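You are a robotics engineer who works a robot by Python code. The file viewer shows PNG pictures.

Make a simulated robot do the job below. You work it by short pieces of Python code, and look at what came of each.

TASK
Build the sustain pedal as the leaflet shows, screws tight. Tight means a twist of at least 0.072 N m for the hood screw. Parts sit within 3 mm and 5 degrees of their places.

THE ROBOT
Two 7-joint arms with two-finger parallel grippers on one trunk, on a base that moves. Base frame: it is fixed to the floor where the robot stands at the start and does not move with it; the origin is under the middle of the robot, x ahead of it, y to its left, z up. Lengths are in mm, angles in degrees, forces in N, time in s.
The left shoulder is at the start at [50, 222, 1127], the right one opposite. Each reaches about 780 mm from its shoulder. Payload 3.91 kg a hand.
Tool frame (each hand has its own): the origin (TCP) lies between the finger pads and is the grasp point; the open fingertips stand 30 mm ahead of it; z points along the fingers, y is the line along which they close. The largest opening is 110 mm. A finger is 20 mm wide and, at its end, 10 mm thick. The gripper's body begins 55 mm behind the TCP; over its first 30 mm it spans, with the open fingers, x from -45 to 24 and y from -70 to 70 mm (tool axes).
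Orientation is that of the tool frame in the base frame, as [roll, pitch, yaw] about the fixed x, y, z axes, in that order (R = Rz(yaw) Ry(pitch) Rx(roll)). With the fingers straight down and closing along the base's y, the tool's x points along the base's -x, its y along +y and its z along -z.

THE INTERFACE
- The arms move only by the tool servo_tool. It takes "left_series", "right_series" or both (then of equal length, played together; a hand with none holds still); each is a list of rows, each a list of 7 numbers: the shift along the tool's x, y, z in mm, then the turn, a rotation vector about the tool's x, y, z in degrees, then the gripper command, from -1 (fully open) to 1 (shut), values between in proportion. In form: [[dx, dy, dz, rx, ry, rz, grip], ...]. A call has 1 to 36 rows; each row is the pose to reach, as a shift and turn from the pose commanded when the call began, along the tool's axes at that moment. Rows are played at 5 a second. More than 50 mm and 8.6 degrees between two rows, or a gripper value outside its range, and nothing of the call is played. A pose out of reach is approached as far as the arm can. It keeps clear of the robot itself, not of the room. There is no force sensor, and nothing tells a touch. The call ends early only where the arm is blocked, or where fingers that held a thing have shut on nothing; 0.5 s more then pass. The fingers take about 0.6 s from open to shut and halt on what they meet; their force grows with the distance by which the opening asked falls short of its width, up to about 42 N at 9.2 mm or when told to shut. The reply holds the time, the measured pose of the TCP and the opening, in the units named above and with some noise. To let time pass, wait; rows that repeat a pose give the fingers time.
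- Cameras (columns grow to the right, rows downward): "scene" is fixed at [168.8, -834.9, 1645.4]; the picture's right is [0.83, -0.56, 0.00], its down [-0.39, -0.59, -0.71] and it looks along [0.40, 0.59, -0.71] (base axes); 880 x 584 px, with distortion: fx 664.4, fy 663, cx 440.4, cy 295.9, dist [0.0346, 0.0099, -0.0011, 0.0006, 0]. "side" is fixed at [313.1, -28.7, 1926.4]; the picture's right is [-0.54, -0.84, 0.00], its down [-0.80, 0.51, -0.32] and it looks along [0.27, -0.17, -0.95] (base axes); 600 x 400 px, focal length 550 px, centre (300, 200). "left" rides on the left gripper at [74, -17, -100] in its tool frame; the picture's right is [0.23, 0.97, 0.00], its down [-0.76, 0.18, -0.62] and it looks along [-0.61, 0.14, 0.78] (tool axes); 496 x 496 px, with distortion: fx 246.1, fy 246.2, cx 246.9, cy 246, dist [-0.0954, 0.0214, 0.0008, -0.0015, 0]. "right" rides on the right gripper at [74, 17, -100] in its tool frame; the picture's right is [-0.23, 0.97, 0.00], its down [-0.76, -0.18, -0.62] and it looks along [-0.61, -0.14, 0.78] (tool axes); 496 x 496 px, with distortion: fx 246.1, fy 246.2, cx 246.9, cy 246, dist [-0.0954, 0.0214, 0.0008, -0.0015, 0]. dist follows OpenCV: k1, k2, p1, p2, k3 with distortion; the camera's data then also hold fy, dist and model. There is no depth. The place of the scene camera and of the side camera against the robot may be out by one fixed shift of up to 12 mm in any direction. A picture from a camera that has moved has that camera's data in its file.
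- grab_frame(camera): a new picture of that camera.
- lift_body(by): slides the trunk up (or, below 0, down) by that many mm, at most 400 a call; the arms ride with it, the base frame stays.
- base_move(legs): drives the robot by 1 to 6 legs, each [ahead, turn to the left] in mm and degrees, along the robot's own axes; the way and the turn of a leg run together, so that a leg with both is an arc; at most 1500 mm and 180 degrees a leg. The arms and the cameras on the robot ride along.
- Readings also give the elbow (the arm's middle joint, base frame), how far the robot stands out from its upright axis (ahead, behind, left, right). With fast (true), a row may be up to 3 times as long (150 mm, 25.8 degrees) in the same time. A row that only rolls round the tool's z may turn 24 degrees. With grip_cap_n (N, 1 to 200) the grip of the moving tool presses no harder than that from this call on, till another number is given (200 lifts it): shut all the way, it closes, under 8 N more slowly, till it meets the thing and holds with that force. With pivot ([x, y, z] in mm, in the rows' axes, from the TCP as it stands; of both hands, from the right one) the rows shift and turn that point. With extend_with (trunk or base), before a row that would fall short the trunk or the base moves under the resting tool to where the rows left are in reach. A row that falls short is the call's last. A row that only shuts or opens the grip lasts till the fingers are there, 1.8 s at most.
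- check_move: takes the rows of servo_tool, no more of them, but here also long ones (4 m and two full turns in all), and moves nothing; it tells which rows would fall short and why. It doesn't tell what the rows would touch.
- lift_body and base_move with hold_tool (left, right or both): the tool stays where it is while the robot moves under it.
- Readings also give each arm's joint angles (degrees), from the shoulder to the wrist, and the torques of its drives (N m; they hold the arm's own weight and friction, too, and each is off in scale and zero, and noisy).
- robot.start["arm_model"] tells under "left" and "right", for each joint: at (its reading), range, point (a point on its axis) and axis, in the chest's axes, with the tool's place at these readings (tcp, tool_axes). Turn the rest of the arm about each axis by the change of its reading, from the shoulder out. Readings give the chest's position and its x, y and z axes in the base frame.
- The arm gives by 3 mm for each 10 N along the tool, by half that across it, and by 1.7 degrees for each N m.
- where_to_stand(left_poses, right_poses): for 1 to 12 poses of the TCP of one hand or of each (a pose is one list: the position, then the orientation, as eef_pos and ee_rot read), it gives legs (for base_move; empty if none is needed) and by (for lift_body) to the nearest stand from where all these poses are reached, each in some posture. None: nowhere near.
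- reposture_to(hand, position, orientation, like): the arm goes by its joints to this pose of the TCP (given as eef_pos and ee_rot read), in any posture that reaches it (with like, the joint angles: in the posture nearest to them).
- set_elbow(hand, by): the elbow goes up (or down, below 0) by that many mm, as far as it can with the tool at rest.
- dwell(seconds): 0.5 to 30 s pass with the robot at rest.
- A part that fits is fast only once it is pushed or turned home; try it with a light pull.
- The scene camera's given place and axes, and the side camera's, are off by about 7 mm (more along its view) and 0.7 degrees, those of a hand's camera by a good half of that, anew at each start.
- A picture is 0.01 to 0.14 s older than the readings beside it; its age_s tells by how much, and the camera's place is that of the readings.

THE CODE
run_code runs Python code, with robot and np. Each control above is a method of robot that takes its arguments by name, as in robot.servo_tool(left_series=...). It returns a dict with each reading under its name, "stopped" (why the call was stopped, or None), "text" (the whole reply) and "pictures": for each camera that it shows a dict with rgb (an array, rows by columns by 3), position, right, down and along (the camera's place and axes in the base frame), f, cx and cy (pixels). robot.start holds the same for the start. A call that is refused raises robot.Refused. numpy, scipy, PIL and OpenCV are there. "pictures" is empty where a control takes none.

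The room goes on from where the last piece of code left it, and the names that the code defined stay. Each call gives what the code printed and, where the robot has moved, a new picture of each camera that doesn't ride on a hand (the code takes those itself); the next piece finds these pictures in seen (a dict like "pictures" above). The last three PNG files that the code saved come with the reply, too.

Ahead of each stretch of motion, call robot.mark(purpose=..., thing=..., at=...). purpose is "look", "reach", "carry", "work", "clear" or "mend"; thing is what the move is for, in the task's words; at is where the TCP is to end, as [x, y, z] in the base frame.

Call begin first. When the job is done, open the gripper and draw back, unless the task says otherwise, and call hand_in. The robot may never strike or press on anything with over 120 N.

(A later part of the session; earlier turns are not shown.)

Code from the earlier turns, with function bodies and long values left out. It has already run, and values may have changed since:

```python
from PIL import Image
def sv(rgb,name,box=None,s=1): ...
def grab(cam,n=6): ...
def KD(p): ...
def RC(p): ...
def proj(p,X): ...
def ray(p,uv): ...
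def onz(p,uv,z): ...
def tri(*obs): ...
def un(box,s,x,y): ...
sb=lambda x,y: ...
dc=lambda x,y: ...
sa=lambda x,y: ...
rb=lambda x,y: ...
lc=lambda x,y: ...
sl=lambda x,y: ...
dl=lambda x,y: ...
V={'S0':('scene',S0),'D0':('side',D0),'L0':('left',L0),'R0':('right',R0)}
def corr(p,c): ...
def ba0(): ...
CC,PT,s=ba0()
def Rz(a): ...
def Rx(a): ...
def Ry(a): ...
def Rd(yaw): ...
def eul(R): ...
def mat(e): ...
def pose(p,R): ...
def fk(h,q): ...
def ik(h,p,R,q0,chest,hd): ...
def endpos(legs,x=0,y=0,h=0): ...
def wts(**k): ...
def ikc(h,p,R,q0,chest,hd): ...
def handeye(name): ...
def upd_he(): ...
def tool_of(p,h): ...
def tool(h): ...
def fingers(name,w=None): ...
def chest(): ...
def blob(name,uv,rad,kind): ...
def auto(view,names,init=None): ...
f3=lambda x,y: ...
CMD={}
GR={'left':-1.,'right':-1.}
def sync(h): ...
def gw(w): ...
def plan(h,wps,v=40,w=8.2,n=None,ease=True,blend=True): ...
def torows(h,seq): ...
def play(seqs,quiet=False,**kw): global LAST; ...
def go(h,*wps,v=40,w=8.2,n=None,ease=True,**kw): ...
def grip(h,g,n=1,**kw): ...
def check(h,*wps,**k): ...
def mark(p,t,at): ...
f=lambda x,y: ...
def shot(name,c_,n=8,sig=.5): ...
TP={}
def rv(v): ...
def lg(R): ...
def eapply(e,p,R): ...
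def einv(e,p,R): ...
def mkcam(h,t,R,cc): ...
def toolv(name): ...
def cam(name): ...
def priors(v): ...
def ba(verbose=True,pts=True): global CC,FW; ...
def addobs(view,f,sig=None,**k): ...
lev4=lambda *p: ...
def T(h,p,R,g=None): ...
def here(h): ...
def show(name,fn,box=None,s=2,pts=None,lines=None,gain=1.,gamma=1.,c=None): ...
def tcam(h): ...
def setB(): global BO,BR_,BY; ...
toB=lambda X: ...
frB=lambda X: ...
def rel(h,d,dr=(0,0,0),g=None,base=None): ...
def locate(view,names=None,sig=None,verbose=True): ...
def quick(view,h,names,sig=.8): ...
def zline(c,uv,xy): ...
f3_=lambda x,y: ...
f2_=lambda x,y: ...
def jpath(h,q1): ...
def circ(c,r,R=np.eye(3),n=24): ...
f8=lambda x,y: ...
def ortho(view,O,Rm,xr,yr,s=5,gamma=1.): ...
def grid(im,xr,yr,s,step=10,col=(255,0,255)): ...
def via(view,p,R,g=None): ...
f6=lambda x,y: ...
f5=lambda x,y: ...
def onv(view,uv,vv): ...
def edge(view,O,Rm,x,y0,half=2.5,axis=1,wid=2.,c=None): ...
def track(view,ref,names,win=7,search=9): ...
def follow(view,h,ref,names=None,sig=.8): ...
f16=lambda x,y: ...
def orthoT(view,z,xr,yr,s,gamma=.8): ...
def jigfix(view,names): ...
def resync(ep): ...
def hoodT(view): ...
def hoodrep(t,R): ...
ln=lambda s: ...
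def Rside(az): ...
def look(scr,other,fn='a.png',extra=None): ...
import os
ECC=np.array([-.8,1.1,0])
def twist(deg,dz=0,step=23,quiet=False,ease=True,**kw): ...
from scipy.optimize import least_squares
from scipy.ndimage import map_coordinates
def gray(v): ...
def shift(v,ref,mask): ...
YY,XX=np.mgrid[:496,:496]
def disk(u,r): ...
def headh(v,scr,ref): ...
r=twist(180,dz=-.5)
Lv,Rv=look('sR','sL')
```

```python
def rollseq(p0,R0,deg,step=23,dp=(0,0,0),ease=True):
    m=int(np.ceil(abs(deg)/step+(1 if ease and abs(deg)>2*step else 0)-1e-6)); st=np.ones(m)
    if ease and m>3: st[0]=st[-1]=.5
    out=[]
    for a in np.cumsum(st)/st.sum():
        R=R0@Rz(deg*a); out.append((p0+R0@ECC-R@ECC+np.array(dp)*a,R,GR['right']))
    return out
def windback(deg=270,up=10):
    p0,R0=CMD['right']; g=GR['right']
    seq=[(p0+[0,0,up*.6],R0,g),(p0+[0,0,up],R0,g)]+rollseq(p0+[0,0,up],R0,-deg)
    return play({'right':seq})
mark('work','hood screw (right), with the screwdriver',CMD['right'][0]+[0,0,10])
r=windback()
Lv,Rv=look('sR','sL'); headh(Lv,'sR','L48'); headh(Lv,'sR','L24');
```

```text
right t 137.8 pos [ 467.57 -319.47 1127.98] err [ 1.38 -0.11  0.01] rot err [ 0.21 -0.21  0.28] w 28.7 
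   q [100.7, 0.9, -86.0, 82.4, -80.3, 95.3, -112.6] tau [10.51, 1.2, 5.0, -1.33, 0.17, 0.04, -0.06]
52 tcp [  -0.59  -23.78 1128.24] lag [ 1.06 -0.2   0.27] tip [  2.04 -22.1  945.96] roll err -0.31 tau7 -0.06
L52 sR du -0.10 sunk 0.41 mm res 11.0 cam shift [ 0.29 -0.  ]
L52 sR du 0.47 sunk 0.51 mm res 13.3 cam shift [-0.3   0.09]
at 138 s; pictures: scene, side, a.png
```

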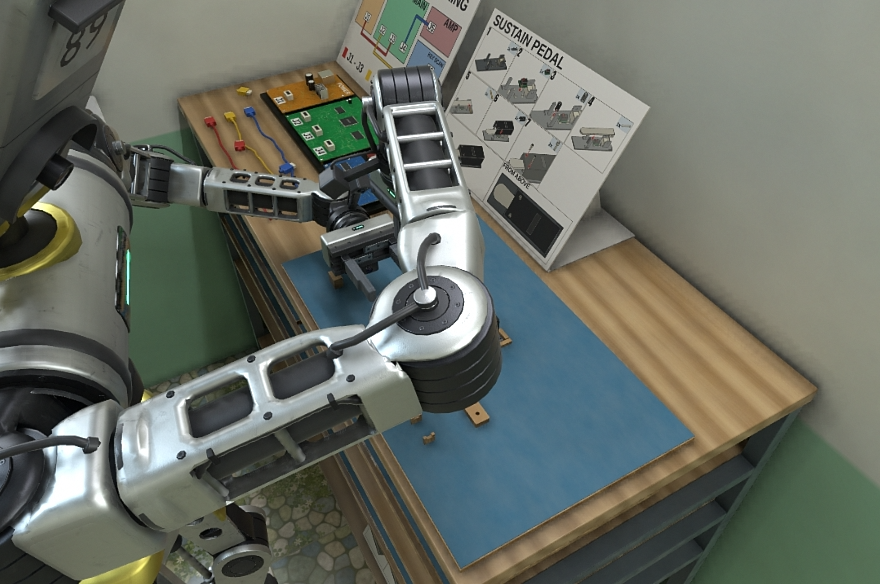

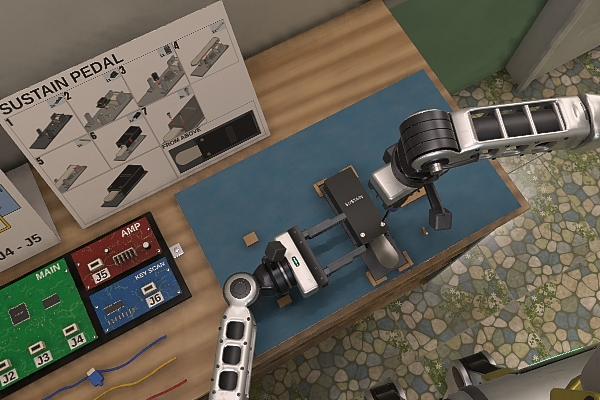

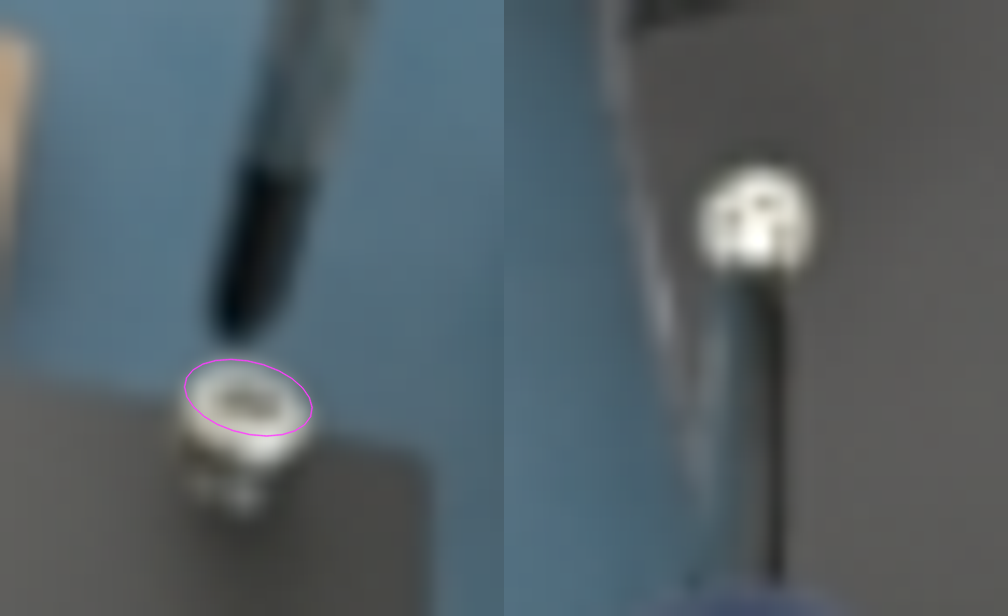

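```python
def seat(du,dv,down):
    p0,R0=CMD['right']; g=GR['right']; d=BR_@np.array([du,dv,0.])
    return play({'right':[(p0+d+[0,0,-down*.15],R0,g),(p0+d+[0,0,-down*.55],R0,g),(p0+d+[0,0,-down],R0,g)]})
mark('work','hood screw (right), with the screwdriver',CMD['right'][0]+[0,0,-10])
r=seat(-1.5,0.2,10)
Lv,Rv=look('sR','sL'); headh(Lv,'sR','L48');
```

```text
right t 138.7 pos [ 465.51 -320.09 1121.82] err [ 0.8  -1.02  3.85] rot err [ 0.17 -0.31  0.16] w 28.7 
   q [99.9, 1.2, -86.5, 83.3, -80.9, 94.5, -112.0] tau [8.86, 1.31, 3.46, -0.85, -0.01, -0.05, -0.04]
53 tcp [  -2.59  -24.28 1122.01] lag [ 0.56 -0.9   4.04] tip [  0.35 -22.48 939.74] roll err -0.2 tau7 -0.04
L53 sR du -0.16 sunk 0.76 mm res 7.9 cam shift [-0.02  0.13]
at 139 s; pictures: scene, side, a.png
```

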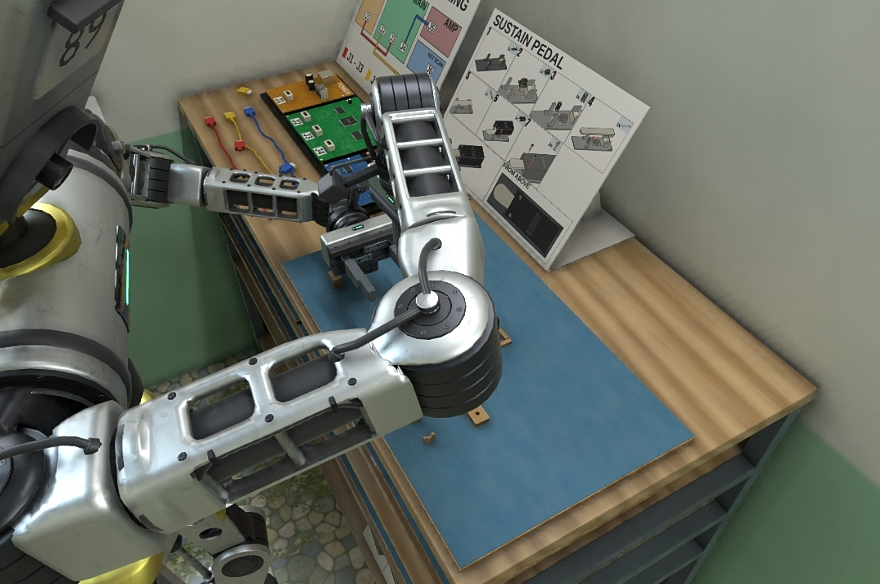

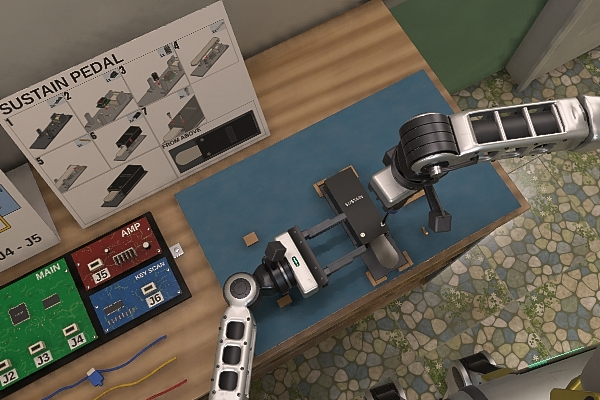

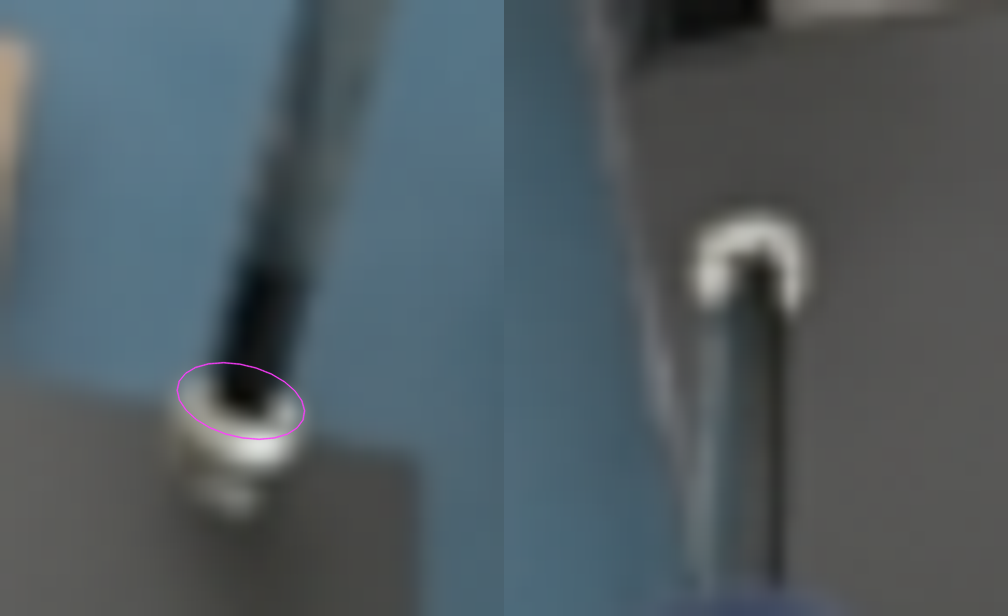

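```python
r=twist(150,dz=-.4)
Lv,Rv=look('sR','sL','b.png'); headh(Lv,'sR','L48')
if abs(r['right_joint torques'][6])<.1:
    r=twist(120,dz=-.3)
    Lv,Rv=look('sR','sL'); headh(Lv,'sR','L48');
```

```text
t 140.7 q7 36.3 tau [8.77, 0.8, 3.2, -1.51, 0.33, 0.04, -0.02] rot err [-0.4   0.63 -0.41] z 1121.8 1122.1 cmd z 1117.6 w 28.7
54 tcp [  -2.88  -21.95 1121.97] lag [-0.55 -1.07  4.39] tip [ -1.   -22.85 939.68] roll err -0.48 tau7 -0.02
L54 sR du 0.11 sunk 1.06 mm res 8.3 cam shift [0.12 0.09]
t 142.5 q7 151.1 tau [8.76, 1.72, 2.67, -1.82, 0.14, 0.0, 0.01] rot err [ 0.09  0.06 -0.43] z 1120.7 1122.2 cmd z 1117.3 w 28.7
55 tcp [  -0.8   -22.88 1121.47] lag [0.46 0.1  4.19] tip [ -0.56 -21.45 939.17] roll err -0.44 tau7 0.01
L55 sR du -0.12 sunk 1.31 mm res 6.9 cam shift [0.19 0.11]
at 143 s; pictures: scene, side, b.png, a.png
```

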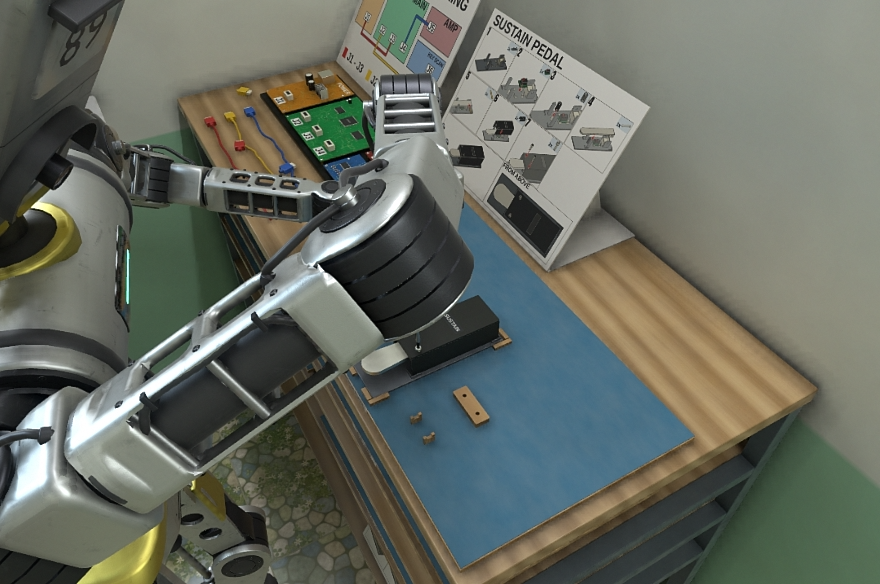

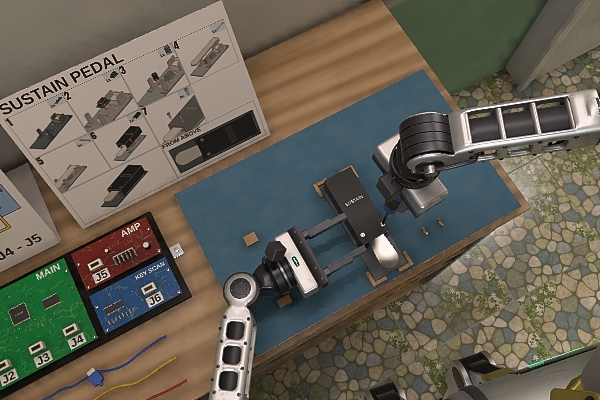

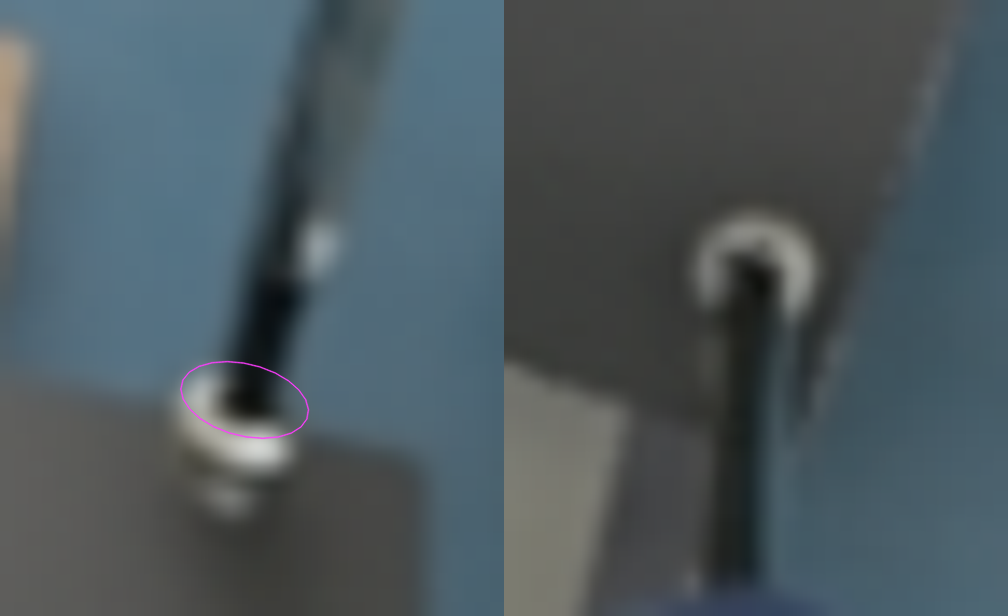

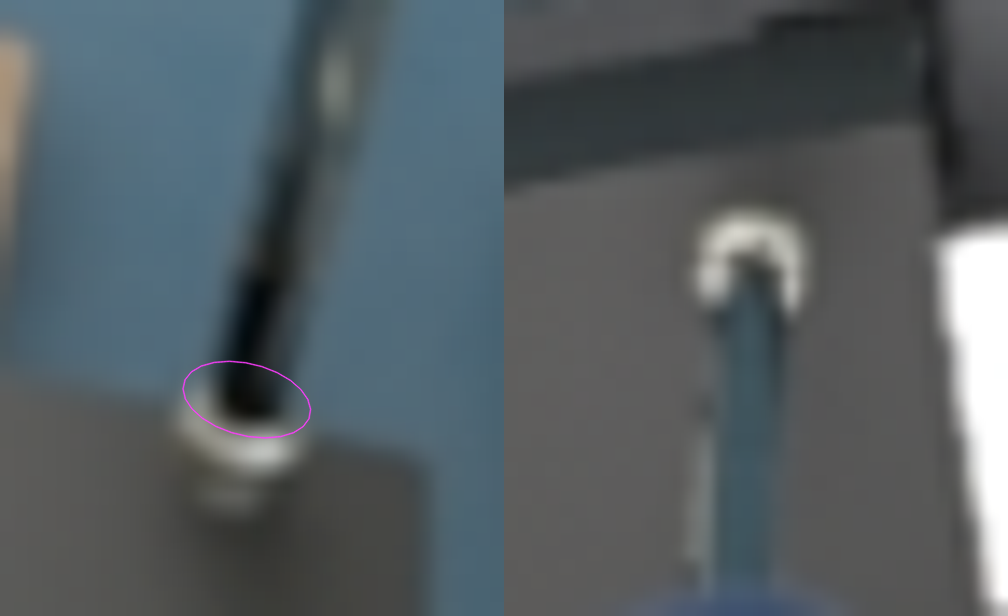

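```python
mark('work','hood screw (right), with the screwdriver',CMD['right'][0]+[0,0,9.5])
r=windback(270,9.5)
Lv,Rv=look('sR','sL'); headh(Lv,'sR','L48'); headh(Lv,'sR','L24'); headh(Lv,'sR','L52');
```

```text
right t 145.9 pos [ 464.76 -318.4  1127.17] err [0.05 0.66 0.4 ] rot err [ 0.22 -0.13  0.4 ] w 28.7 
   q [100.1, 1.0, -85.8, 83.1, -80.6, 95.3, -112.1] tau [10.56, 0.6, 4.71, -1.43, -0.01, -0.03, -0.04]
56 tcp [  -3.47  -22.64 1127.28] lag [-0.33  0.74  0.52] tip [ -1.29 -21.12 945.  ] roll err -0.47 tau7 -0.04
L56 sR du -0.16 sunk 1.06 mm res 7.7 cam shift [0.32 0.04]
L56 sR du 0.38 sunk 1.11 mm res 8.9 cam shift [-0.26  0.13]
L56 sR du -0.04 sunk 0.70 mm res 9.5 cam shift [0.03 0.04]
at 146 s; pictures: scene, side, a.png
```

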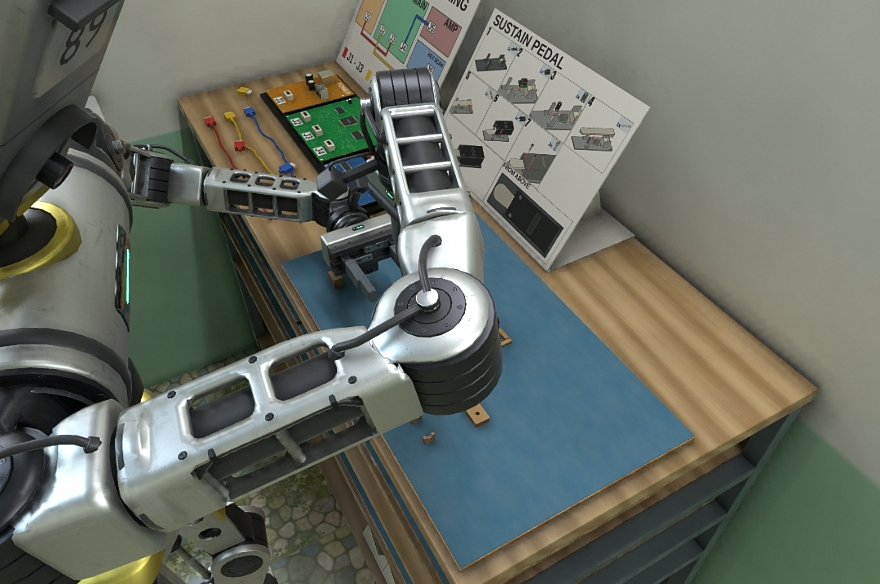

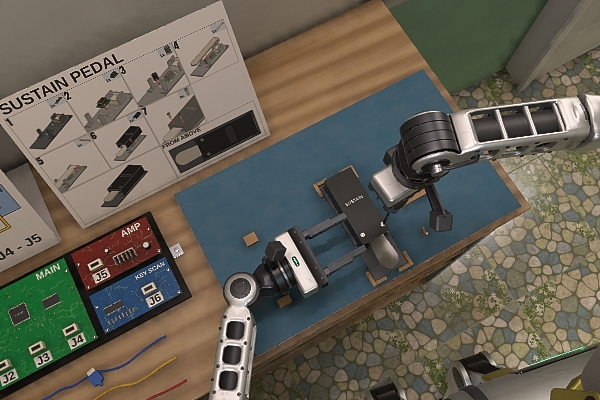

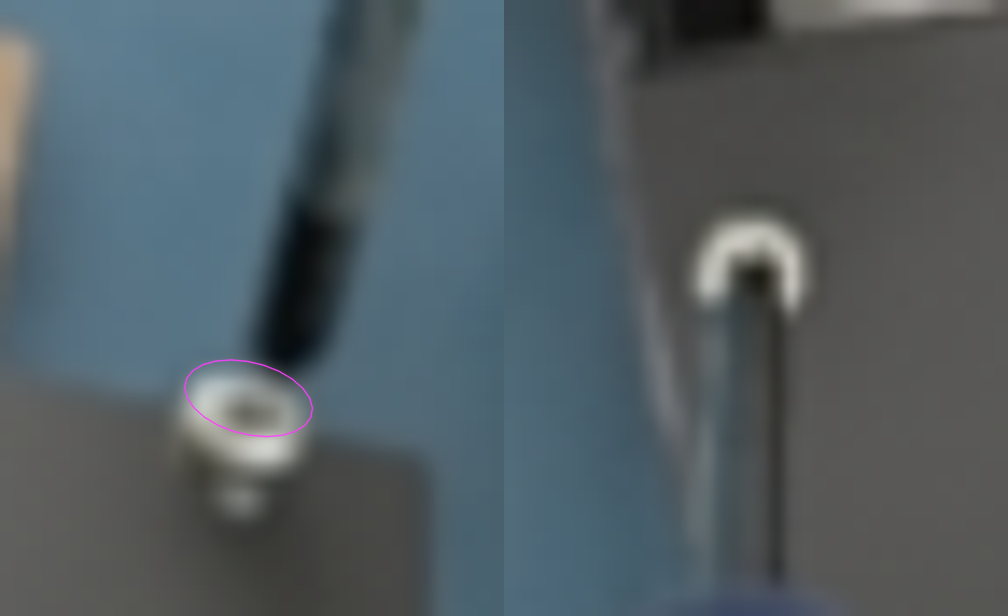

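```python
def seat(du,dv,down,**kw):
    p0,R0=CMD['right']; g=GR['right']; d=BR_@np.array([du,dv,0.])
    return play({'right':[(p0+d+[0,0,-down*.15],R0,g),(p0+d+[0,0,-down*.55],R0,g),(p0+d+[0,0,-down],R0,g)]},**kw)
mark('work','hood screw (right), with the screwdriver',CMD['right'][0]+[0,0,-9.5])
r=seat(1.1,-0.4,9.5,grip_cap_n=14)
Lv,Rv=look('sR','sL'); headh(Lv,'sR','L48');
```

```text
right t 146.9 pos [ 465.87 -318.71 1121.66] err [0.09 0.83 4.39] rot err [ 0.28 -0.14  0.39] w 29.3 
   q [99.5, 1.0, -86.3, 83.0, -81.3, 94.7, -112.3] tau [9.07, 0.69, 3.37, -0.95, 0.08, -0.06, -0.03]
57 tcp [  -2.13  -22.45 1121.58] lag [-0.08  1.33  4.31] tip [  0.22 -20.84 939.3 ] roll err -0.42 tau7 -0.03
L57 sR du 0.00 sunk 1.31 mm res 6.1 cam shift [0.15 0.01]
at 147 s; pictures: scene, side, a.png
```

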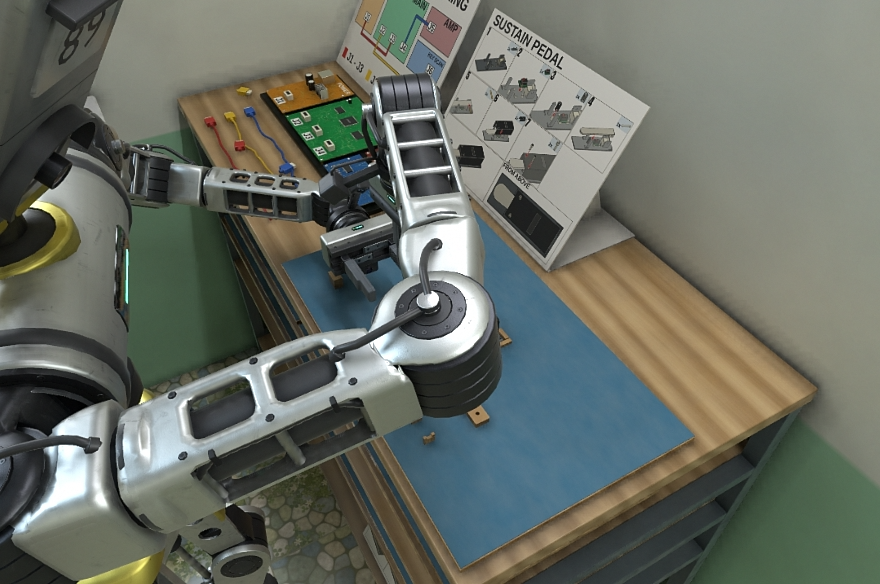

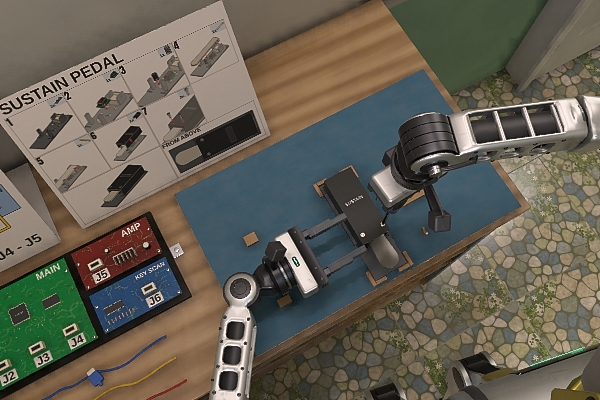

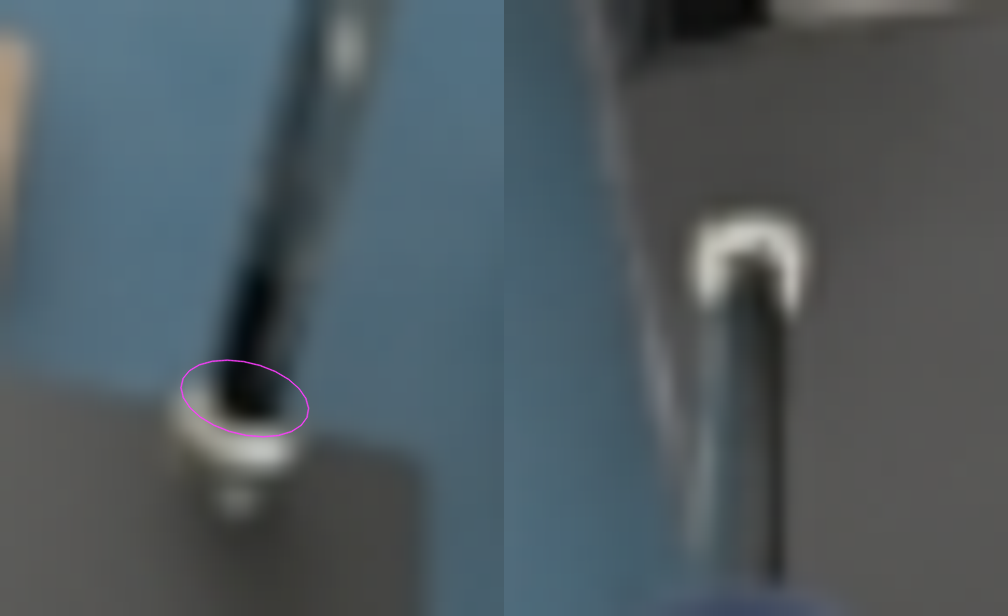

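```python
done=0
for a in (90,90,90):
    r=twist(a,dz=-.2,ease=False); done+=a
    Lv,Rv=look('sR','sL'); headh(Lv,'sR','L48')
    if abs(r['right_joint torques'][6])>.08 or r['stopped']: break
print(done)
```

```text
t 148.2 q7 -22.6 tau [9.04, 1.2, 3.05, -0.56, 0.08, 0.05, 0.01] rot err [-0.42 -0.2  -0.21] z 1121.0 1122.4 cmd z 1117.1 w 29.3
58 tcp [  -1.79  -22.16 1121.68] lag [ 0.65 -0.27  4.61] tip [  0.53 -23.69 939.39] roll err -0.13 tau7 0.01
L58 sR du -0.10 sunk 1.45 mm res 6.8 cam shift [ 0.2  -0.04]
t 149.4 q7 65.3 tau [9.4, 1.21, 3.24, -1.32, -0.08, -0.07, 0.01] rot err [ 0.03  0.13 -0.35] z 1119.8 1121.2 cmd z 1116.9 w 29.3
59 tcp [  -0.04  -21.57 1120.49] lag [ 0.52 -0.07  3.61] tip [ -0.61 -21.6  938.18] roll err -0.35 tau7 0.01
L59 sR du -0.10 sunk 2.08 mm res 10.4 cam shift [0.12 0.12]
t 150.7 q7 152.1 tau [9.06, 1.81, 2.88, -1.93, -0.18, -0.14, 0.03] rot err [-0.27 -0.01 -0.36] z 1120.4 1122.0 cmd z 1116.7 w 29.3
60 tcp [  -0.22  -22.84 1121.21] lag [-0.06  0.55  4.54] tip [ -1.05 -21.03 938.92] roll err -0.4 tau7 0.03
L60 sR du -0.15 sunk 2.00 mm res 8.8 cam shift [0.03 0.1 ]
270
at 151 s; pictures: scene, side, a.png
```

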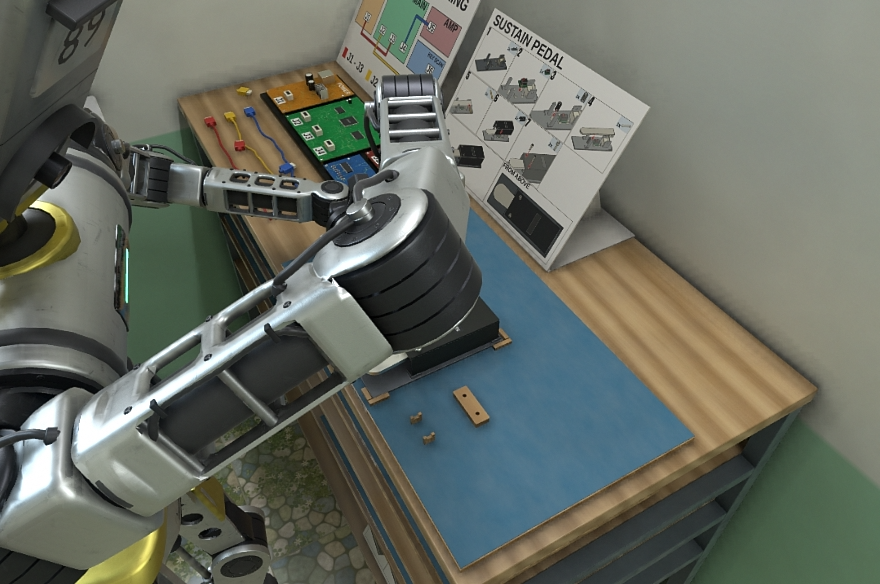

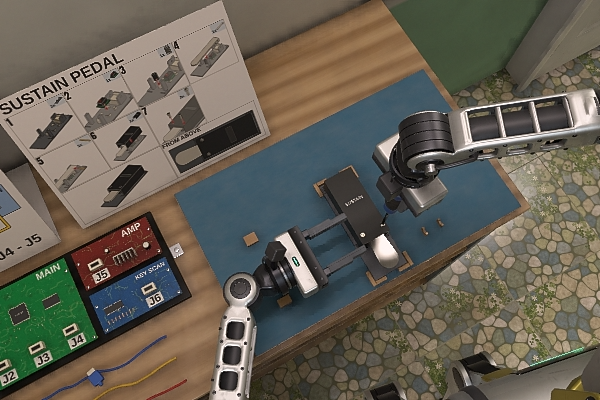

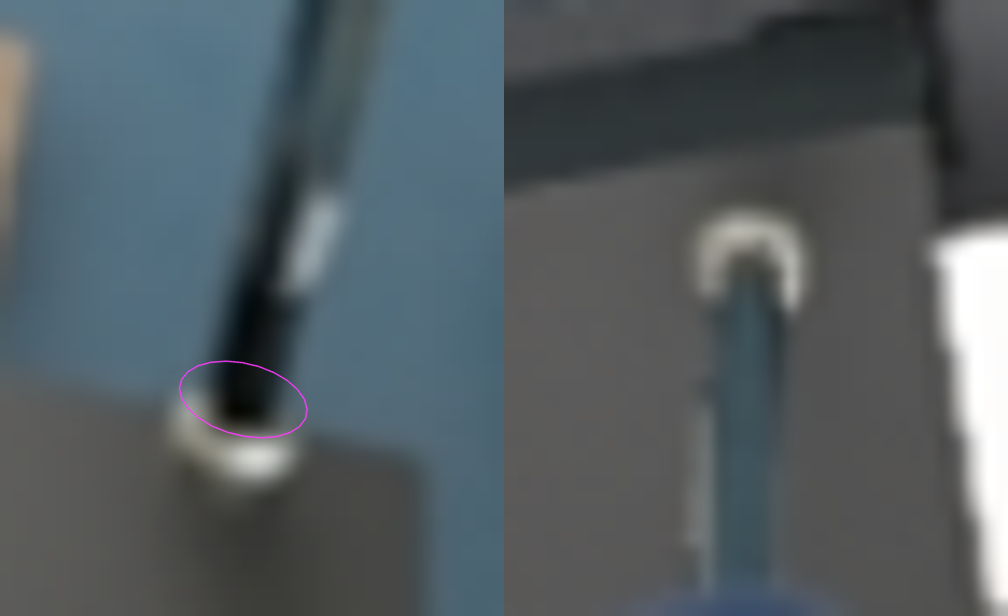

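```python
mark('work','hood screw (right), with the screwdriver',CMD['right'][0]+[0,0,9.5])
r=windback(270,9.5)
Lv,Rv=look('sR','sL'); headh(Lv,'sR','L48'); headh(Lv,'sR','L24'); headh(Lv,'sR','L56');
def strip(views,scr,fn,s=12,gamma=.55):
    u=proj(cam('L24'),PT[scr])[0].round(); ims=[]
    for v in views:
        show(v,'t.png',(u[0]-11,u[1]-9,u[0]+10,u[1]+16),s,gamma=gamma); ims.append(np.array(Image.open('t.png')))
    os.remove('t.png'); sv(np.hstack(ims),fn)
strip(['L24','L52','L56',Lv],'sR','b.png',14)
```

```text
right t 154.2 pos [ 466.59 -319.57 1125.49] err [ 0.81 -0.04 -0.68] rot err [ 0.28 -0.16  0.34] w 29.3 
   q [99.5, 1.0, -85.3, 82.8, -81.2, 95.7, -112.3] tau [10.68, 0.57, 5.1, -1.09, 0.03, -0.01, -0.05]
61 tcp [  -1.66  -23.26 1125.89] lag [ 0.38  0.52 -0.28] tip [  0.7  -21.48 943.61] roll err -0.39 tau7 -0.05
L61 sR du -0.24 sunk 1.82 mm res 12.1 cam shift [0.36 0.01]
L61 sR du 0.30 sunk 1.89 mm res 9.9 cam shift [-0.23  0.1 ]
L61 sR du -0.00 sunk 0.72 mm res 9.8 cam shift [ 0.03 -0.03]
at 154 s; pictures: scene, side, a.png, b.png
```

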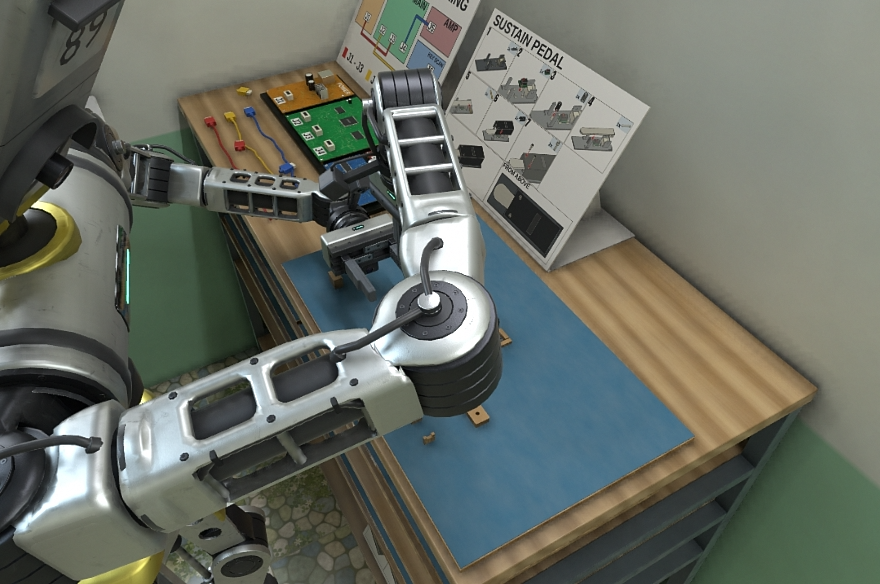

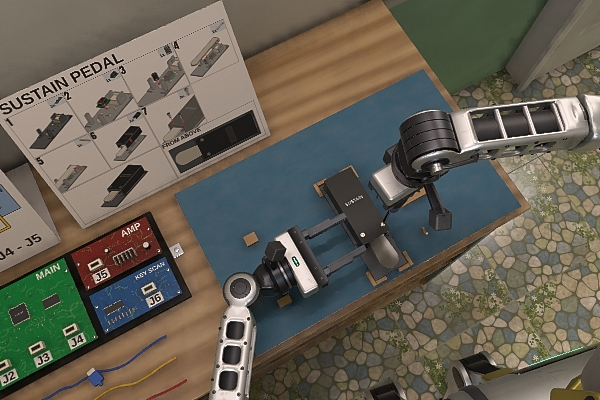

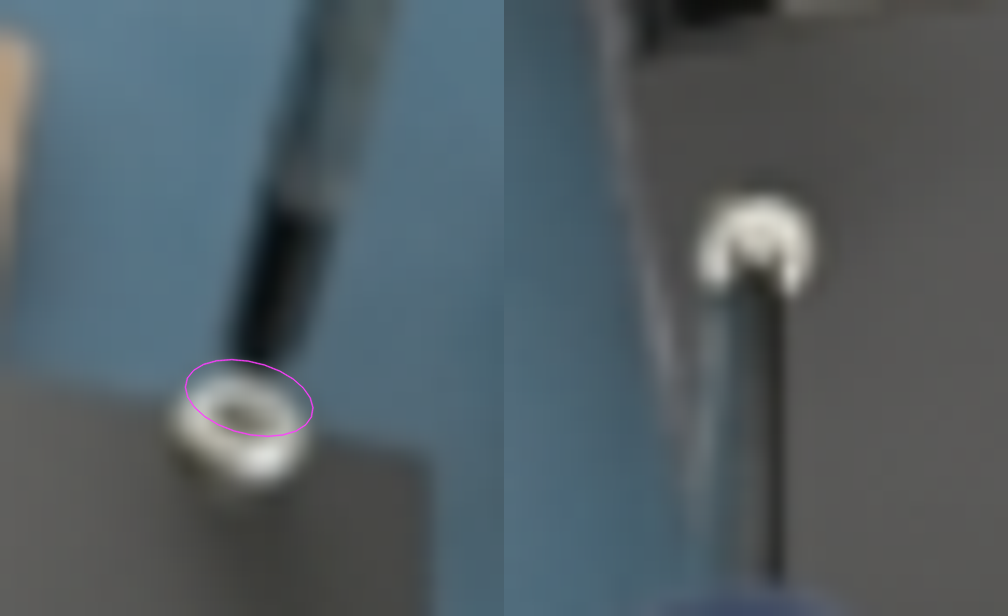

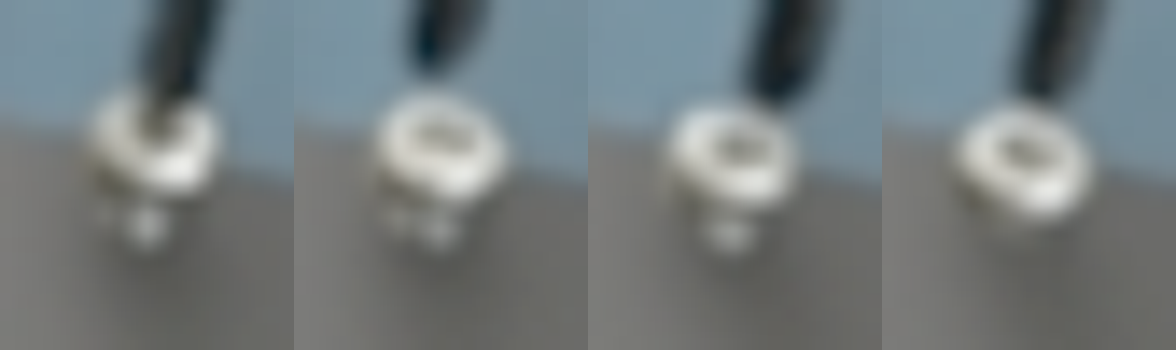

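```python
mark('work','hood screw (right), with the screwdriver',CMD['right'][0]+[0,0,-9.5])
r=seat(-0.1,0,9.5)
Lv,Rv=look('sR','sL','b.png'); headh(Lv,'sR','L48')
lag=TP[Rv][0][2]-CMD['right'][0][2]
done=0
if lag<5.3:
  for a in (90,90,90):
    r=twist(a,dz=-.22,ease=False); done+=a
    Lv,Rv=look('sR','sL'); headh(Lv,'sR','L48')
    if abs(r['right_joint torques'][6])>.08 or r['stopped']: break
print(done)
```

```text
right t 155.2 pos [ 465.19 -318.68 1121.04] err [-0.49  0.85  4.37] rot err [ 0.15 -0.17  0.27] w 29.3 
   q [99.0, 1.1, -85.8, 83.2, -81.8, 95.1, -111.9] tau [9.03, 0.55, 3.13, -0.44, 0.14, 0.13, 0.01]
62 tcp [  -2.46  -23.36 1120.92] lag [-0.32  0.42  4.25] tip [  0.1  -21.77 938.64] roll err -0.26 tau7 0.01
L62 sR du -0.07 sunk 2.20 mm res 10.4 cam shift [0.17 0.02]
t 156.3 q7 -22.5 tau [9.16, 0.84, 2.9, -0.82, -0.17, -0.02, 0.03] rot err [-0.4  -0.03 -0.49] z 1120.0 1119.6 cmd z 1116.5 w 29.3
63 tcp [  -1.55  -21.73 1119.82] lag [0.99 0.16 3.36] tip [  0.59 -22.98 937.53] roll err -0.42 tau7 0.03
L63 sR du -0.17 sunk 2.18 mm res 9.4 cam shift [0.07 0.07]
t 157.6 q7 66.5 tau [8.97, 1.69, 2.82, -0.91, 0.16, 0.04, 0.0] rot err [-0.5   0.49 -0.07] z 1119.9 1120.4 cmd z 1116.2 w 29.3
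64 tcp [  -0.68  -20.89 1120.13] lag [-0.02  0.61  3.89] tip [ -0.12 -22.49 937.83] roll err -0.06 tau7 0.0
L64 sR du -0.24 sunk 2.33 mm res 10.9 cam shift [0.22 0.01]
t 158.8 q7 153.4 tau [8.83, 1.91, 2.58, -1.57, 0.07, 0.02, -0.01] rot err [ 0.07  0.25 -0.06] z 1120.8 1120.6 cmd z 1116.0 w 29.3
65 tcp [  -0.84  -22.81 1120.69] lag [-0.58  0.57  4.68] tip [ -0.76 -21.85 938.39] roll err -0.0 tau7 -0.01
L65 sR du -0.12 sunk 2.46 mm res 9.5 cam shift [0.11 0.03]
270
at 159 s; pictures: scene, side, b.png, a.png
```

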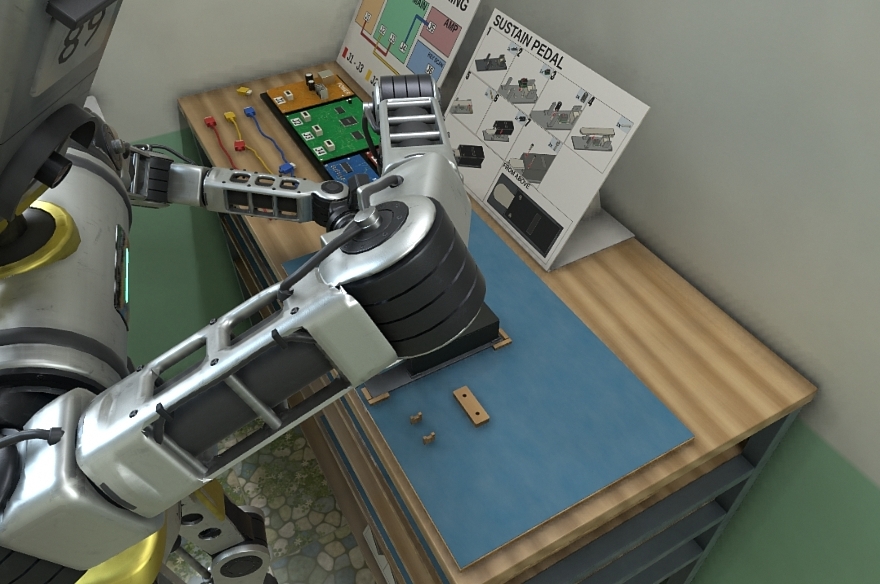

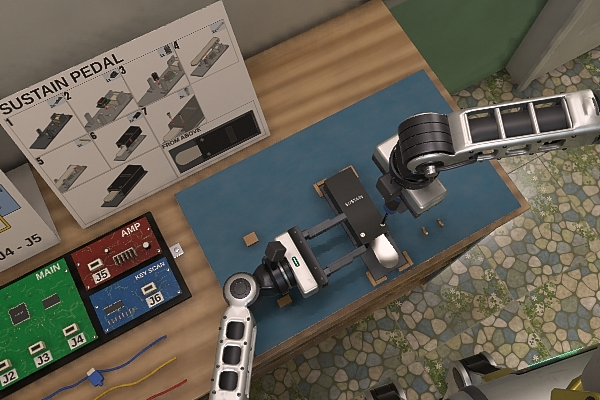

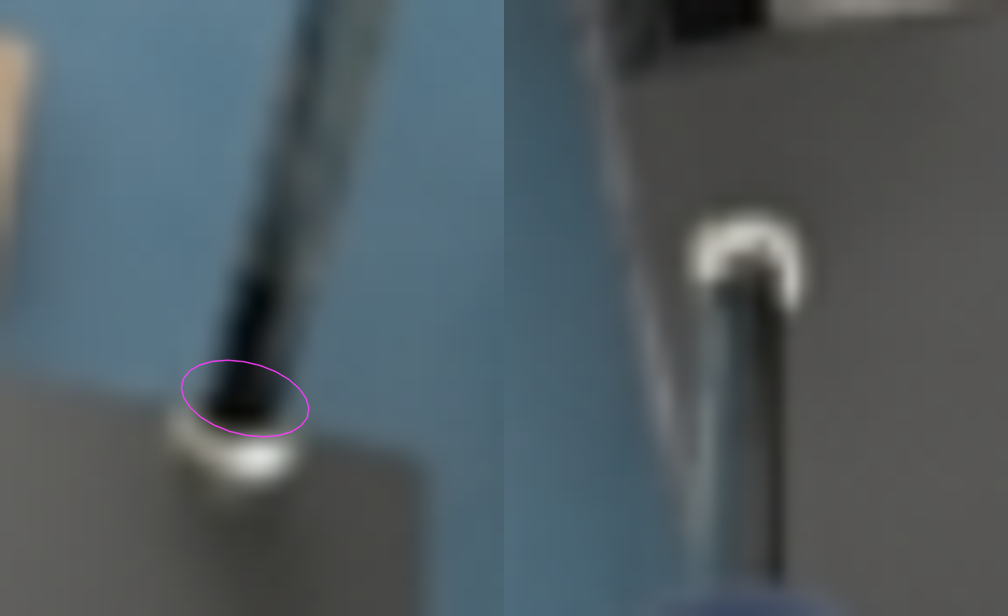

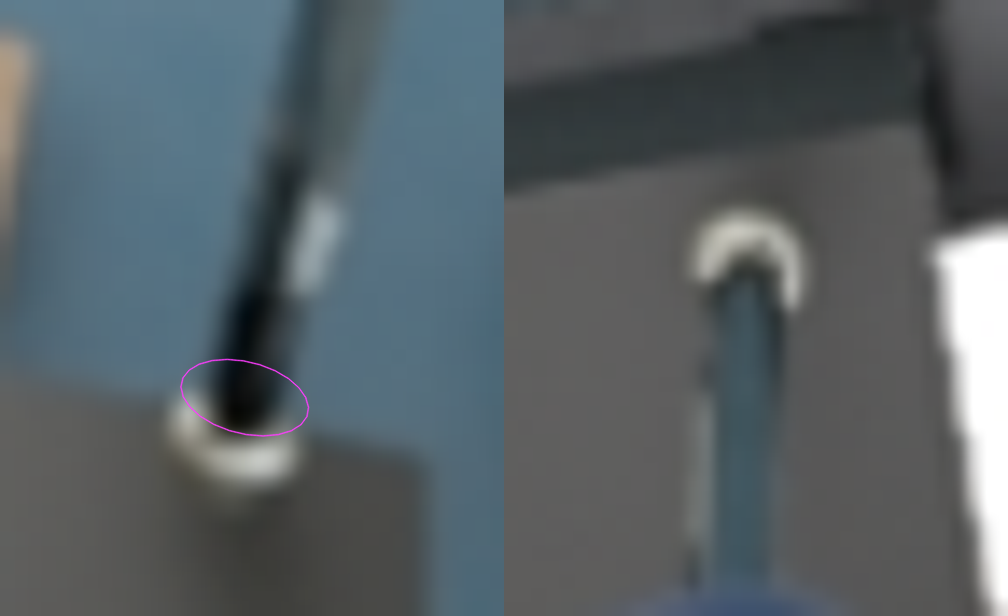

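```python
mark('work','hood screw (right), with the screwdriver',CMD['right'][0]+[0,0,9.5])
r=windback(270,9.5)
Lv,Rv=look('sR','sL'); headh(Lv,'sR','L48'); headh(Lv,'sR','L24'); headh(Lv,'sR','L61');
strip(['L24','L52','L56','L61',Lv],'sR','b.png',11)
```

```text
right t 162.1 pos [ 465.6  -318.31 1125.06] err [-0.08  1.22 -0.45] rot err [ 0.16 -0.04  0.08] w 29.3 
   q [98.2, 1.0, -84.1, 83.0, -82.6, 96.8, -111.7] tau [10.58, 1.16, 5.03, -1.05, 0.0, -0.01, -0.02]
66 tcp [  -2.61  -23.33 1125.43] lag [-0.46  0.45 -0.08] tip [ -0.72 -22.09 943.14] roll err -0.16 tau7 -0.02
L66 sR du -0.23 sunk 2.18 mm res 9.9 cam shift [0.32 0.01]
L66 sR du 0.35 sunk 2.23 mm res 10.9 cam shift [-0.27  0.1 ]
L66 sR du -0.08 sunk 0.44 mm res 11.5 cam shift [-0.04  0.  ]
at 162 s; pictures: scene, side, a.png, b.png
```

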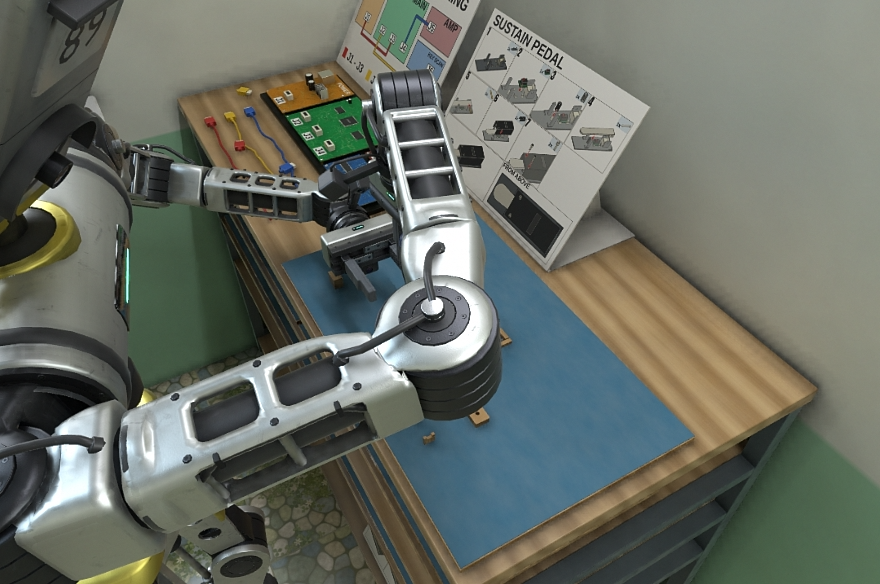

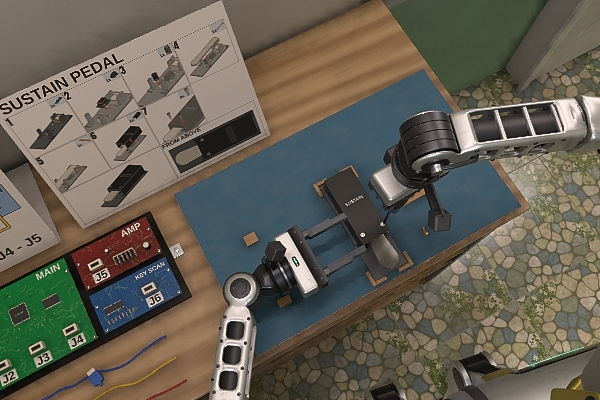

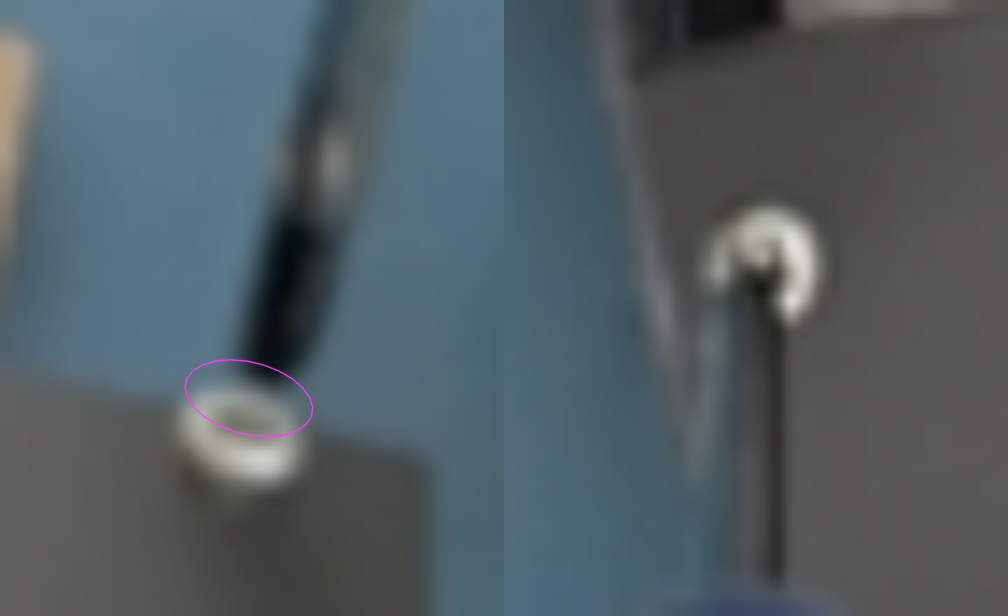

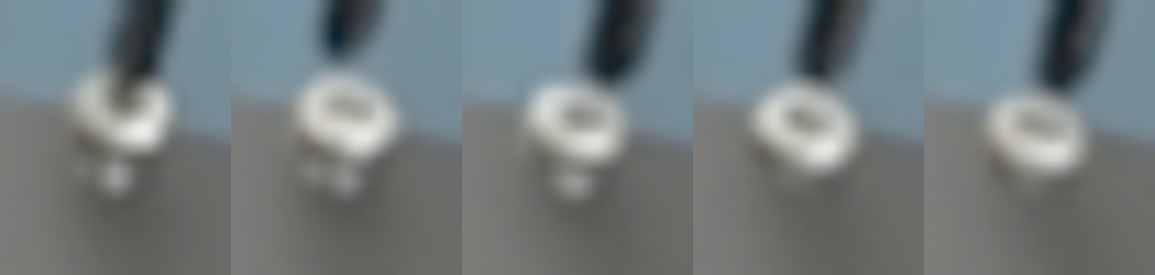

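```python
mark('work','hood screw (right), with the screwdriver',CMD['right'][0]+[0,0,-9.5])
r=seat(0.7,0.7,9.5)
Lv,Rv=look('sR','sL','b.png'); headh(Lv,'sR','L48')
lag=TP[Rv][0][2]-CMD['right'][0][2]
done=0
if lag<5.4:
  for a in (90,90,90):
    r=twist(a,dz=-.2,ease=False); done+=a
    Lv,Rv=look('sR','sL'); headh(Lv,'sR','L48')
    if abs(r['right_joint torques'][6])>.07 or r['stopped']: break
print(done)
```

```text
right t 163.0 pos [ 467.89 -318.19 1120.38] err [1.47 0.69 4.37] rot err [0.18 0.02 0.07] w 29.3 
   q [97.7, 0.7, -84.6, 82.7, -83.1, 96.3, -111.7] tau [7.88, 1.24, 3.04, -0.93, -0.1, -0.07, -0.07]
67 tcp [  -0.9   -22.76 1120.44] lag [0.55 0.32 4.43] tip [  1.05 -21.17 938.15] roll err -0.01 tau7 -0.07
L67 sR du 0.05 sunk 2.43 mm res 8.7 cam shift [0.08 0.06]
t 164.2 q7 -22.5 tau [8.89, 0.53, 3.15, -1.23, 0.07, -0.14, 0.01] rot err [-0.46 -0.07 -0.35] z 1119.0 1119.9 cmd z 1115.8 w 29.3
68 tcp [  -2.22  -21.3  1119.44] lag [-0.37 -0.1   3.62] tip [  0.35 -22.75 937.15] roll err -0.3 tau7 0.01
L68 sR du -0.14 sunk 2.80 mm res 9.7 cam shift [0.14 0.08]
t 165.5 q7 66.2 tau [9.19, 1.4, 3.19, -1.26, 0.04, -0.17, 0.01] rot err [-0.49  0.21 -0.32] z 1119.2 1119.9 cmd z 1115.6 w 29.3
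69 tcp [  -1.18  -20.08 1119.56] lag [-1.22  0.72  3.95] tip [ -1.54 -21.73 937.26] roll err -0.28 tau7 0.01
L69 sR du -4.50 sunk 11.40 mm res 38.1 cam shift [0.15 0.09]
t 166.6 q7 153.4 tau [9.33, 1.4, 3.11, -2.49, -0.25, -0.24, 0.01] rot err [-0.53  0.26 -0.47] z 1119.6 1119.7 cmd z 1115.4 w 29.3
70 tcp [  -0.01  -21.54 1119.65] lag [-0.44  1.14  4.24] tip [ -1.67 -20.69 937.35] roll err -0.51 tau7 0.01
L70 sR du -0.13 sunk 3.21 mm res 11.8 cam shift [0.03 0.12]
270
at 167 s; pictures: scene, side, b.png, a.png
```

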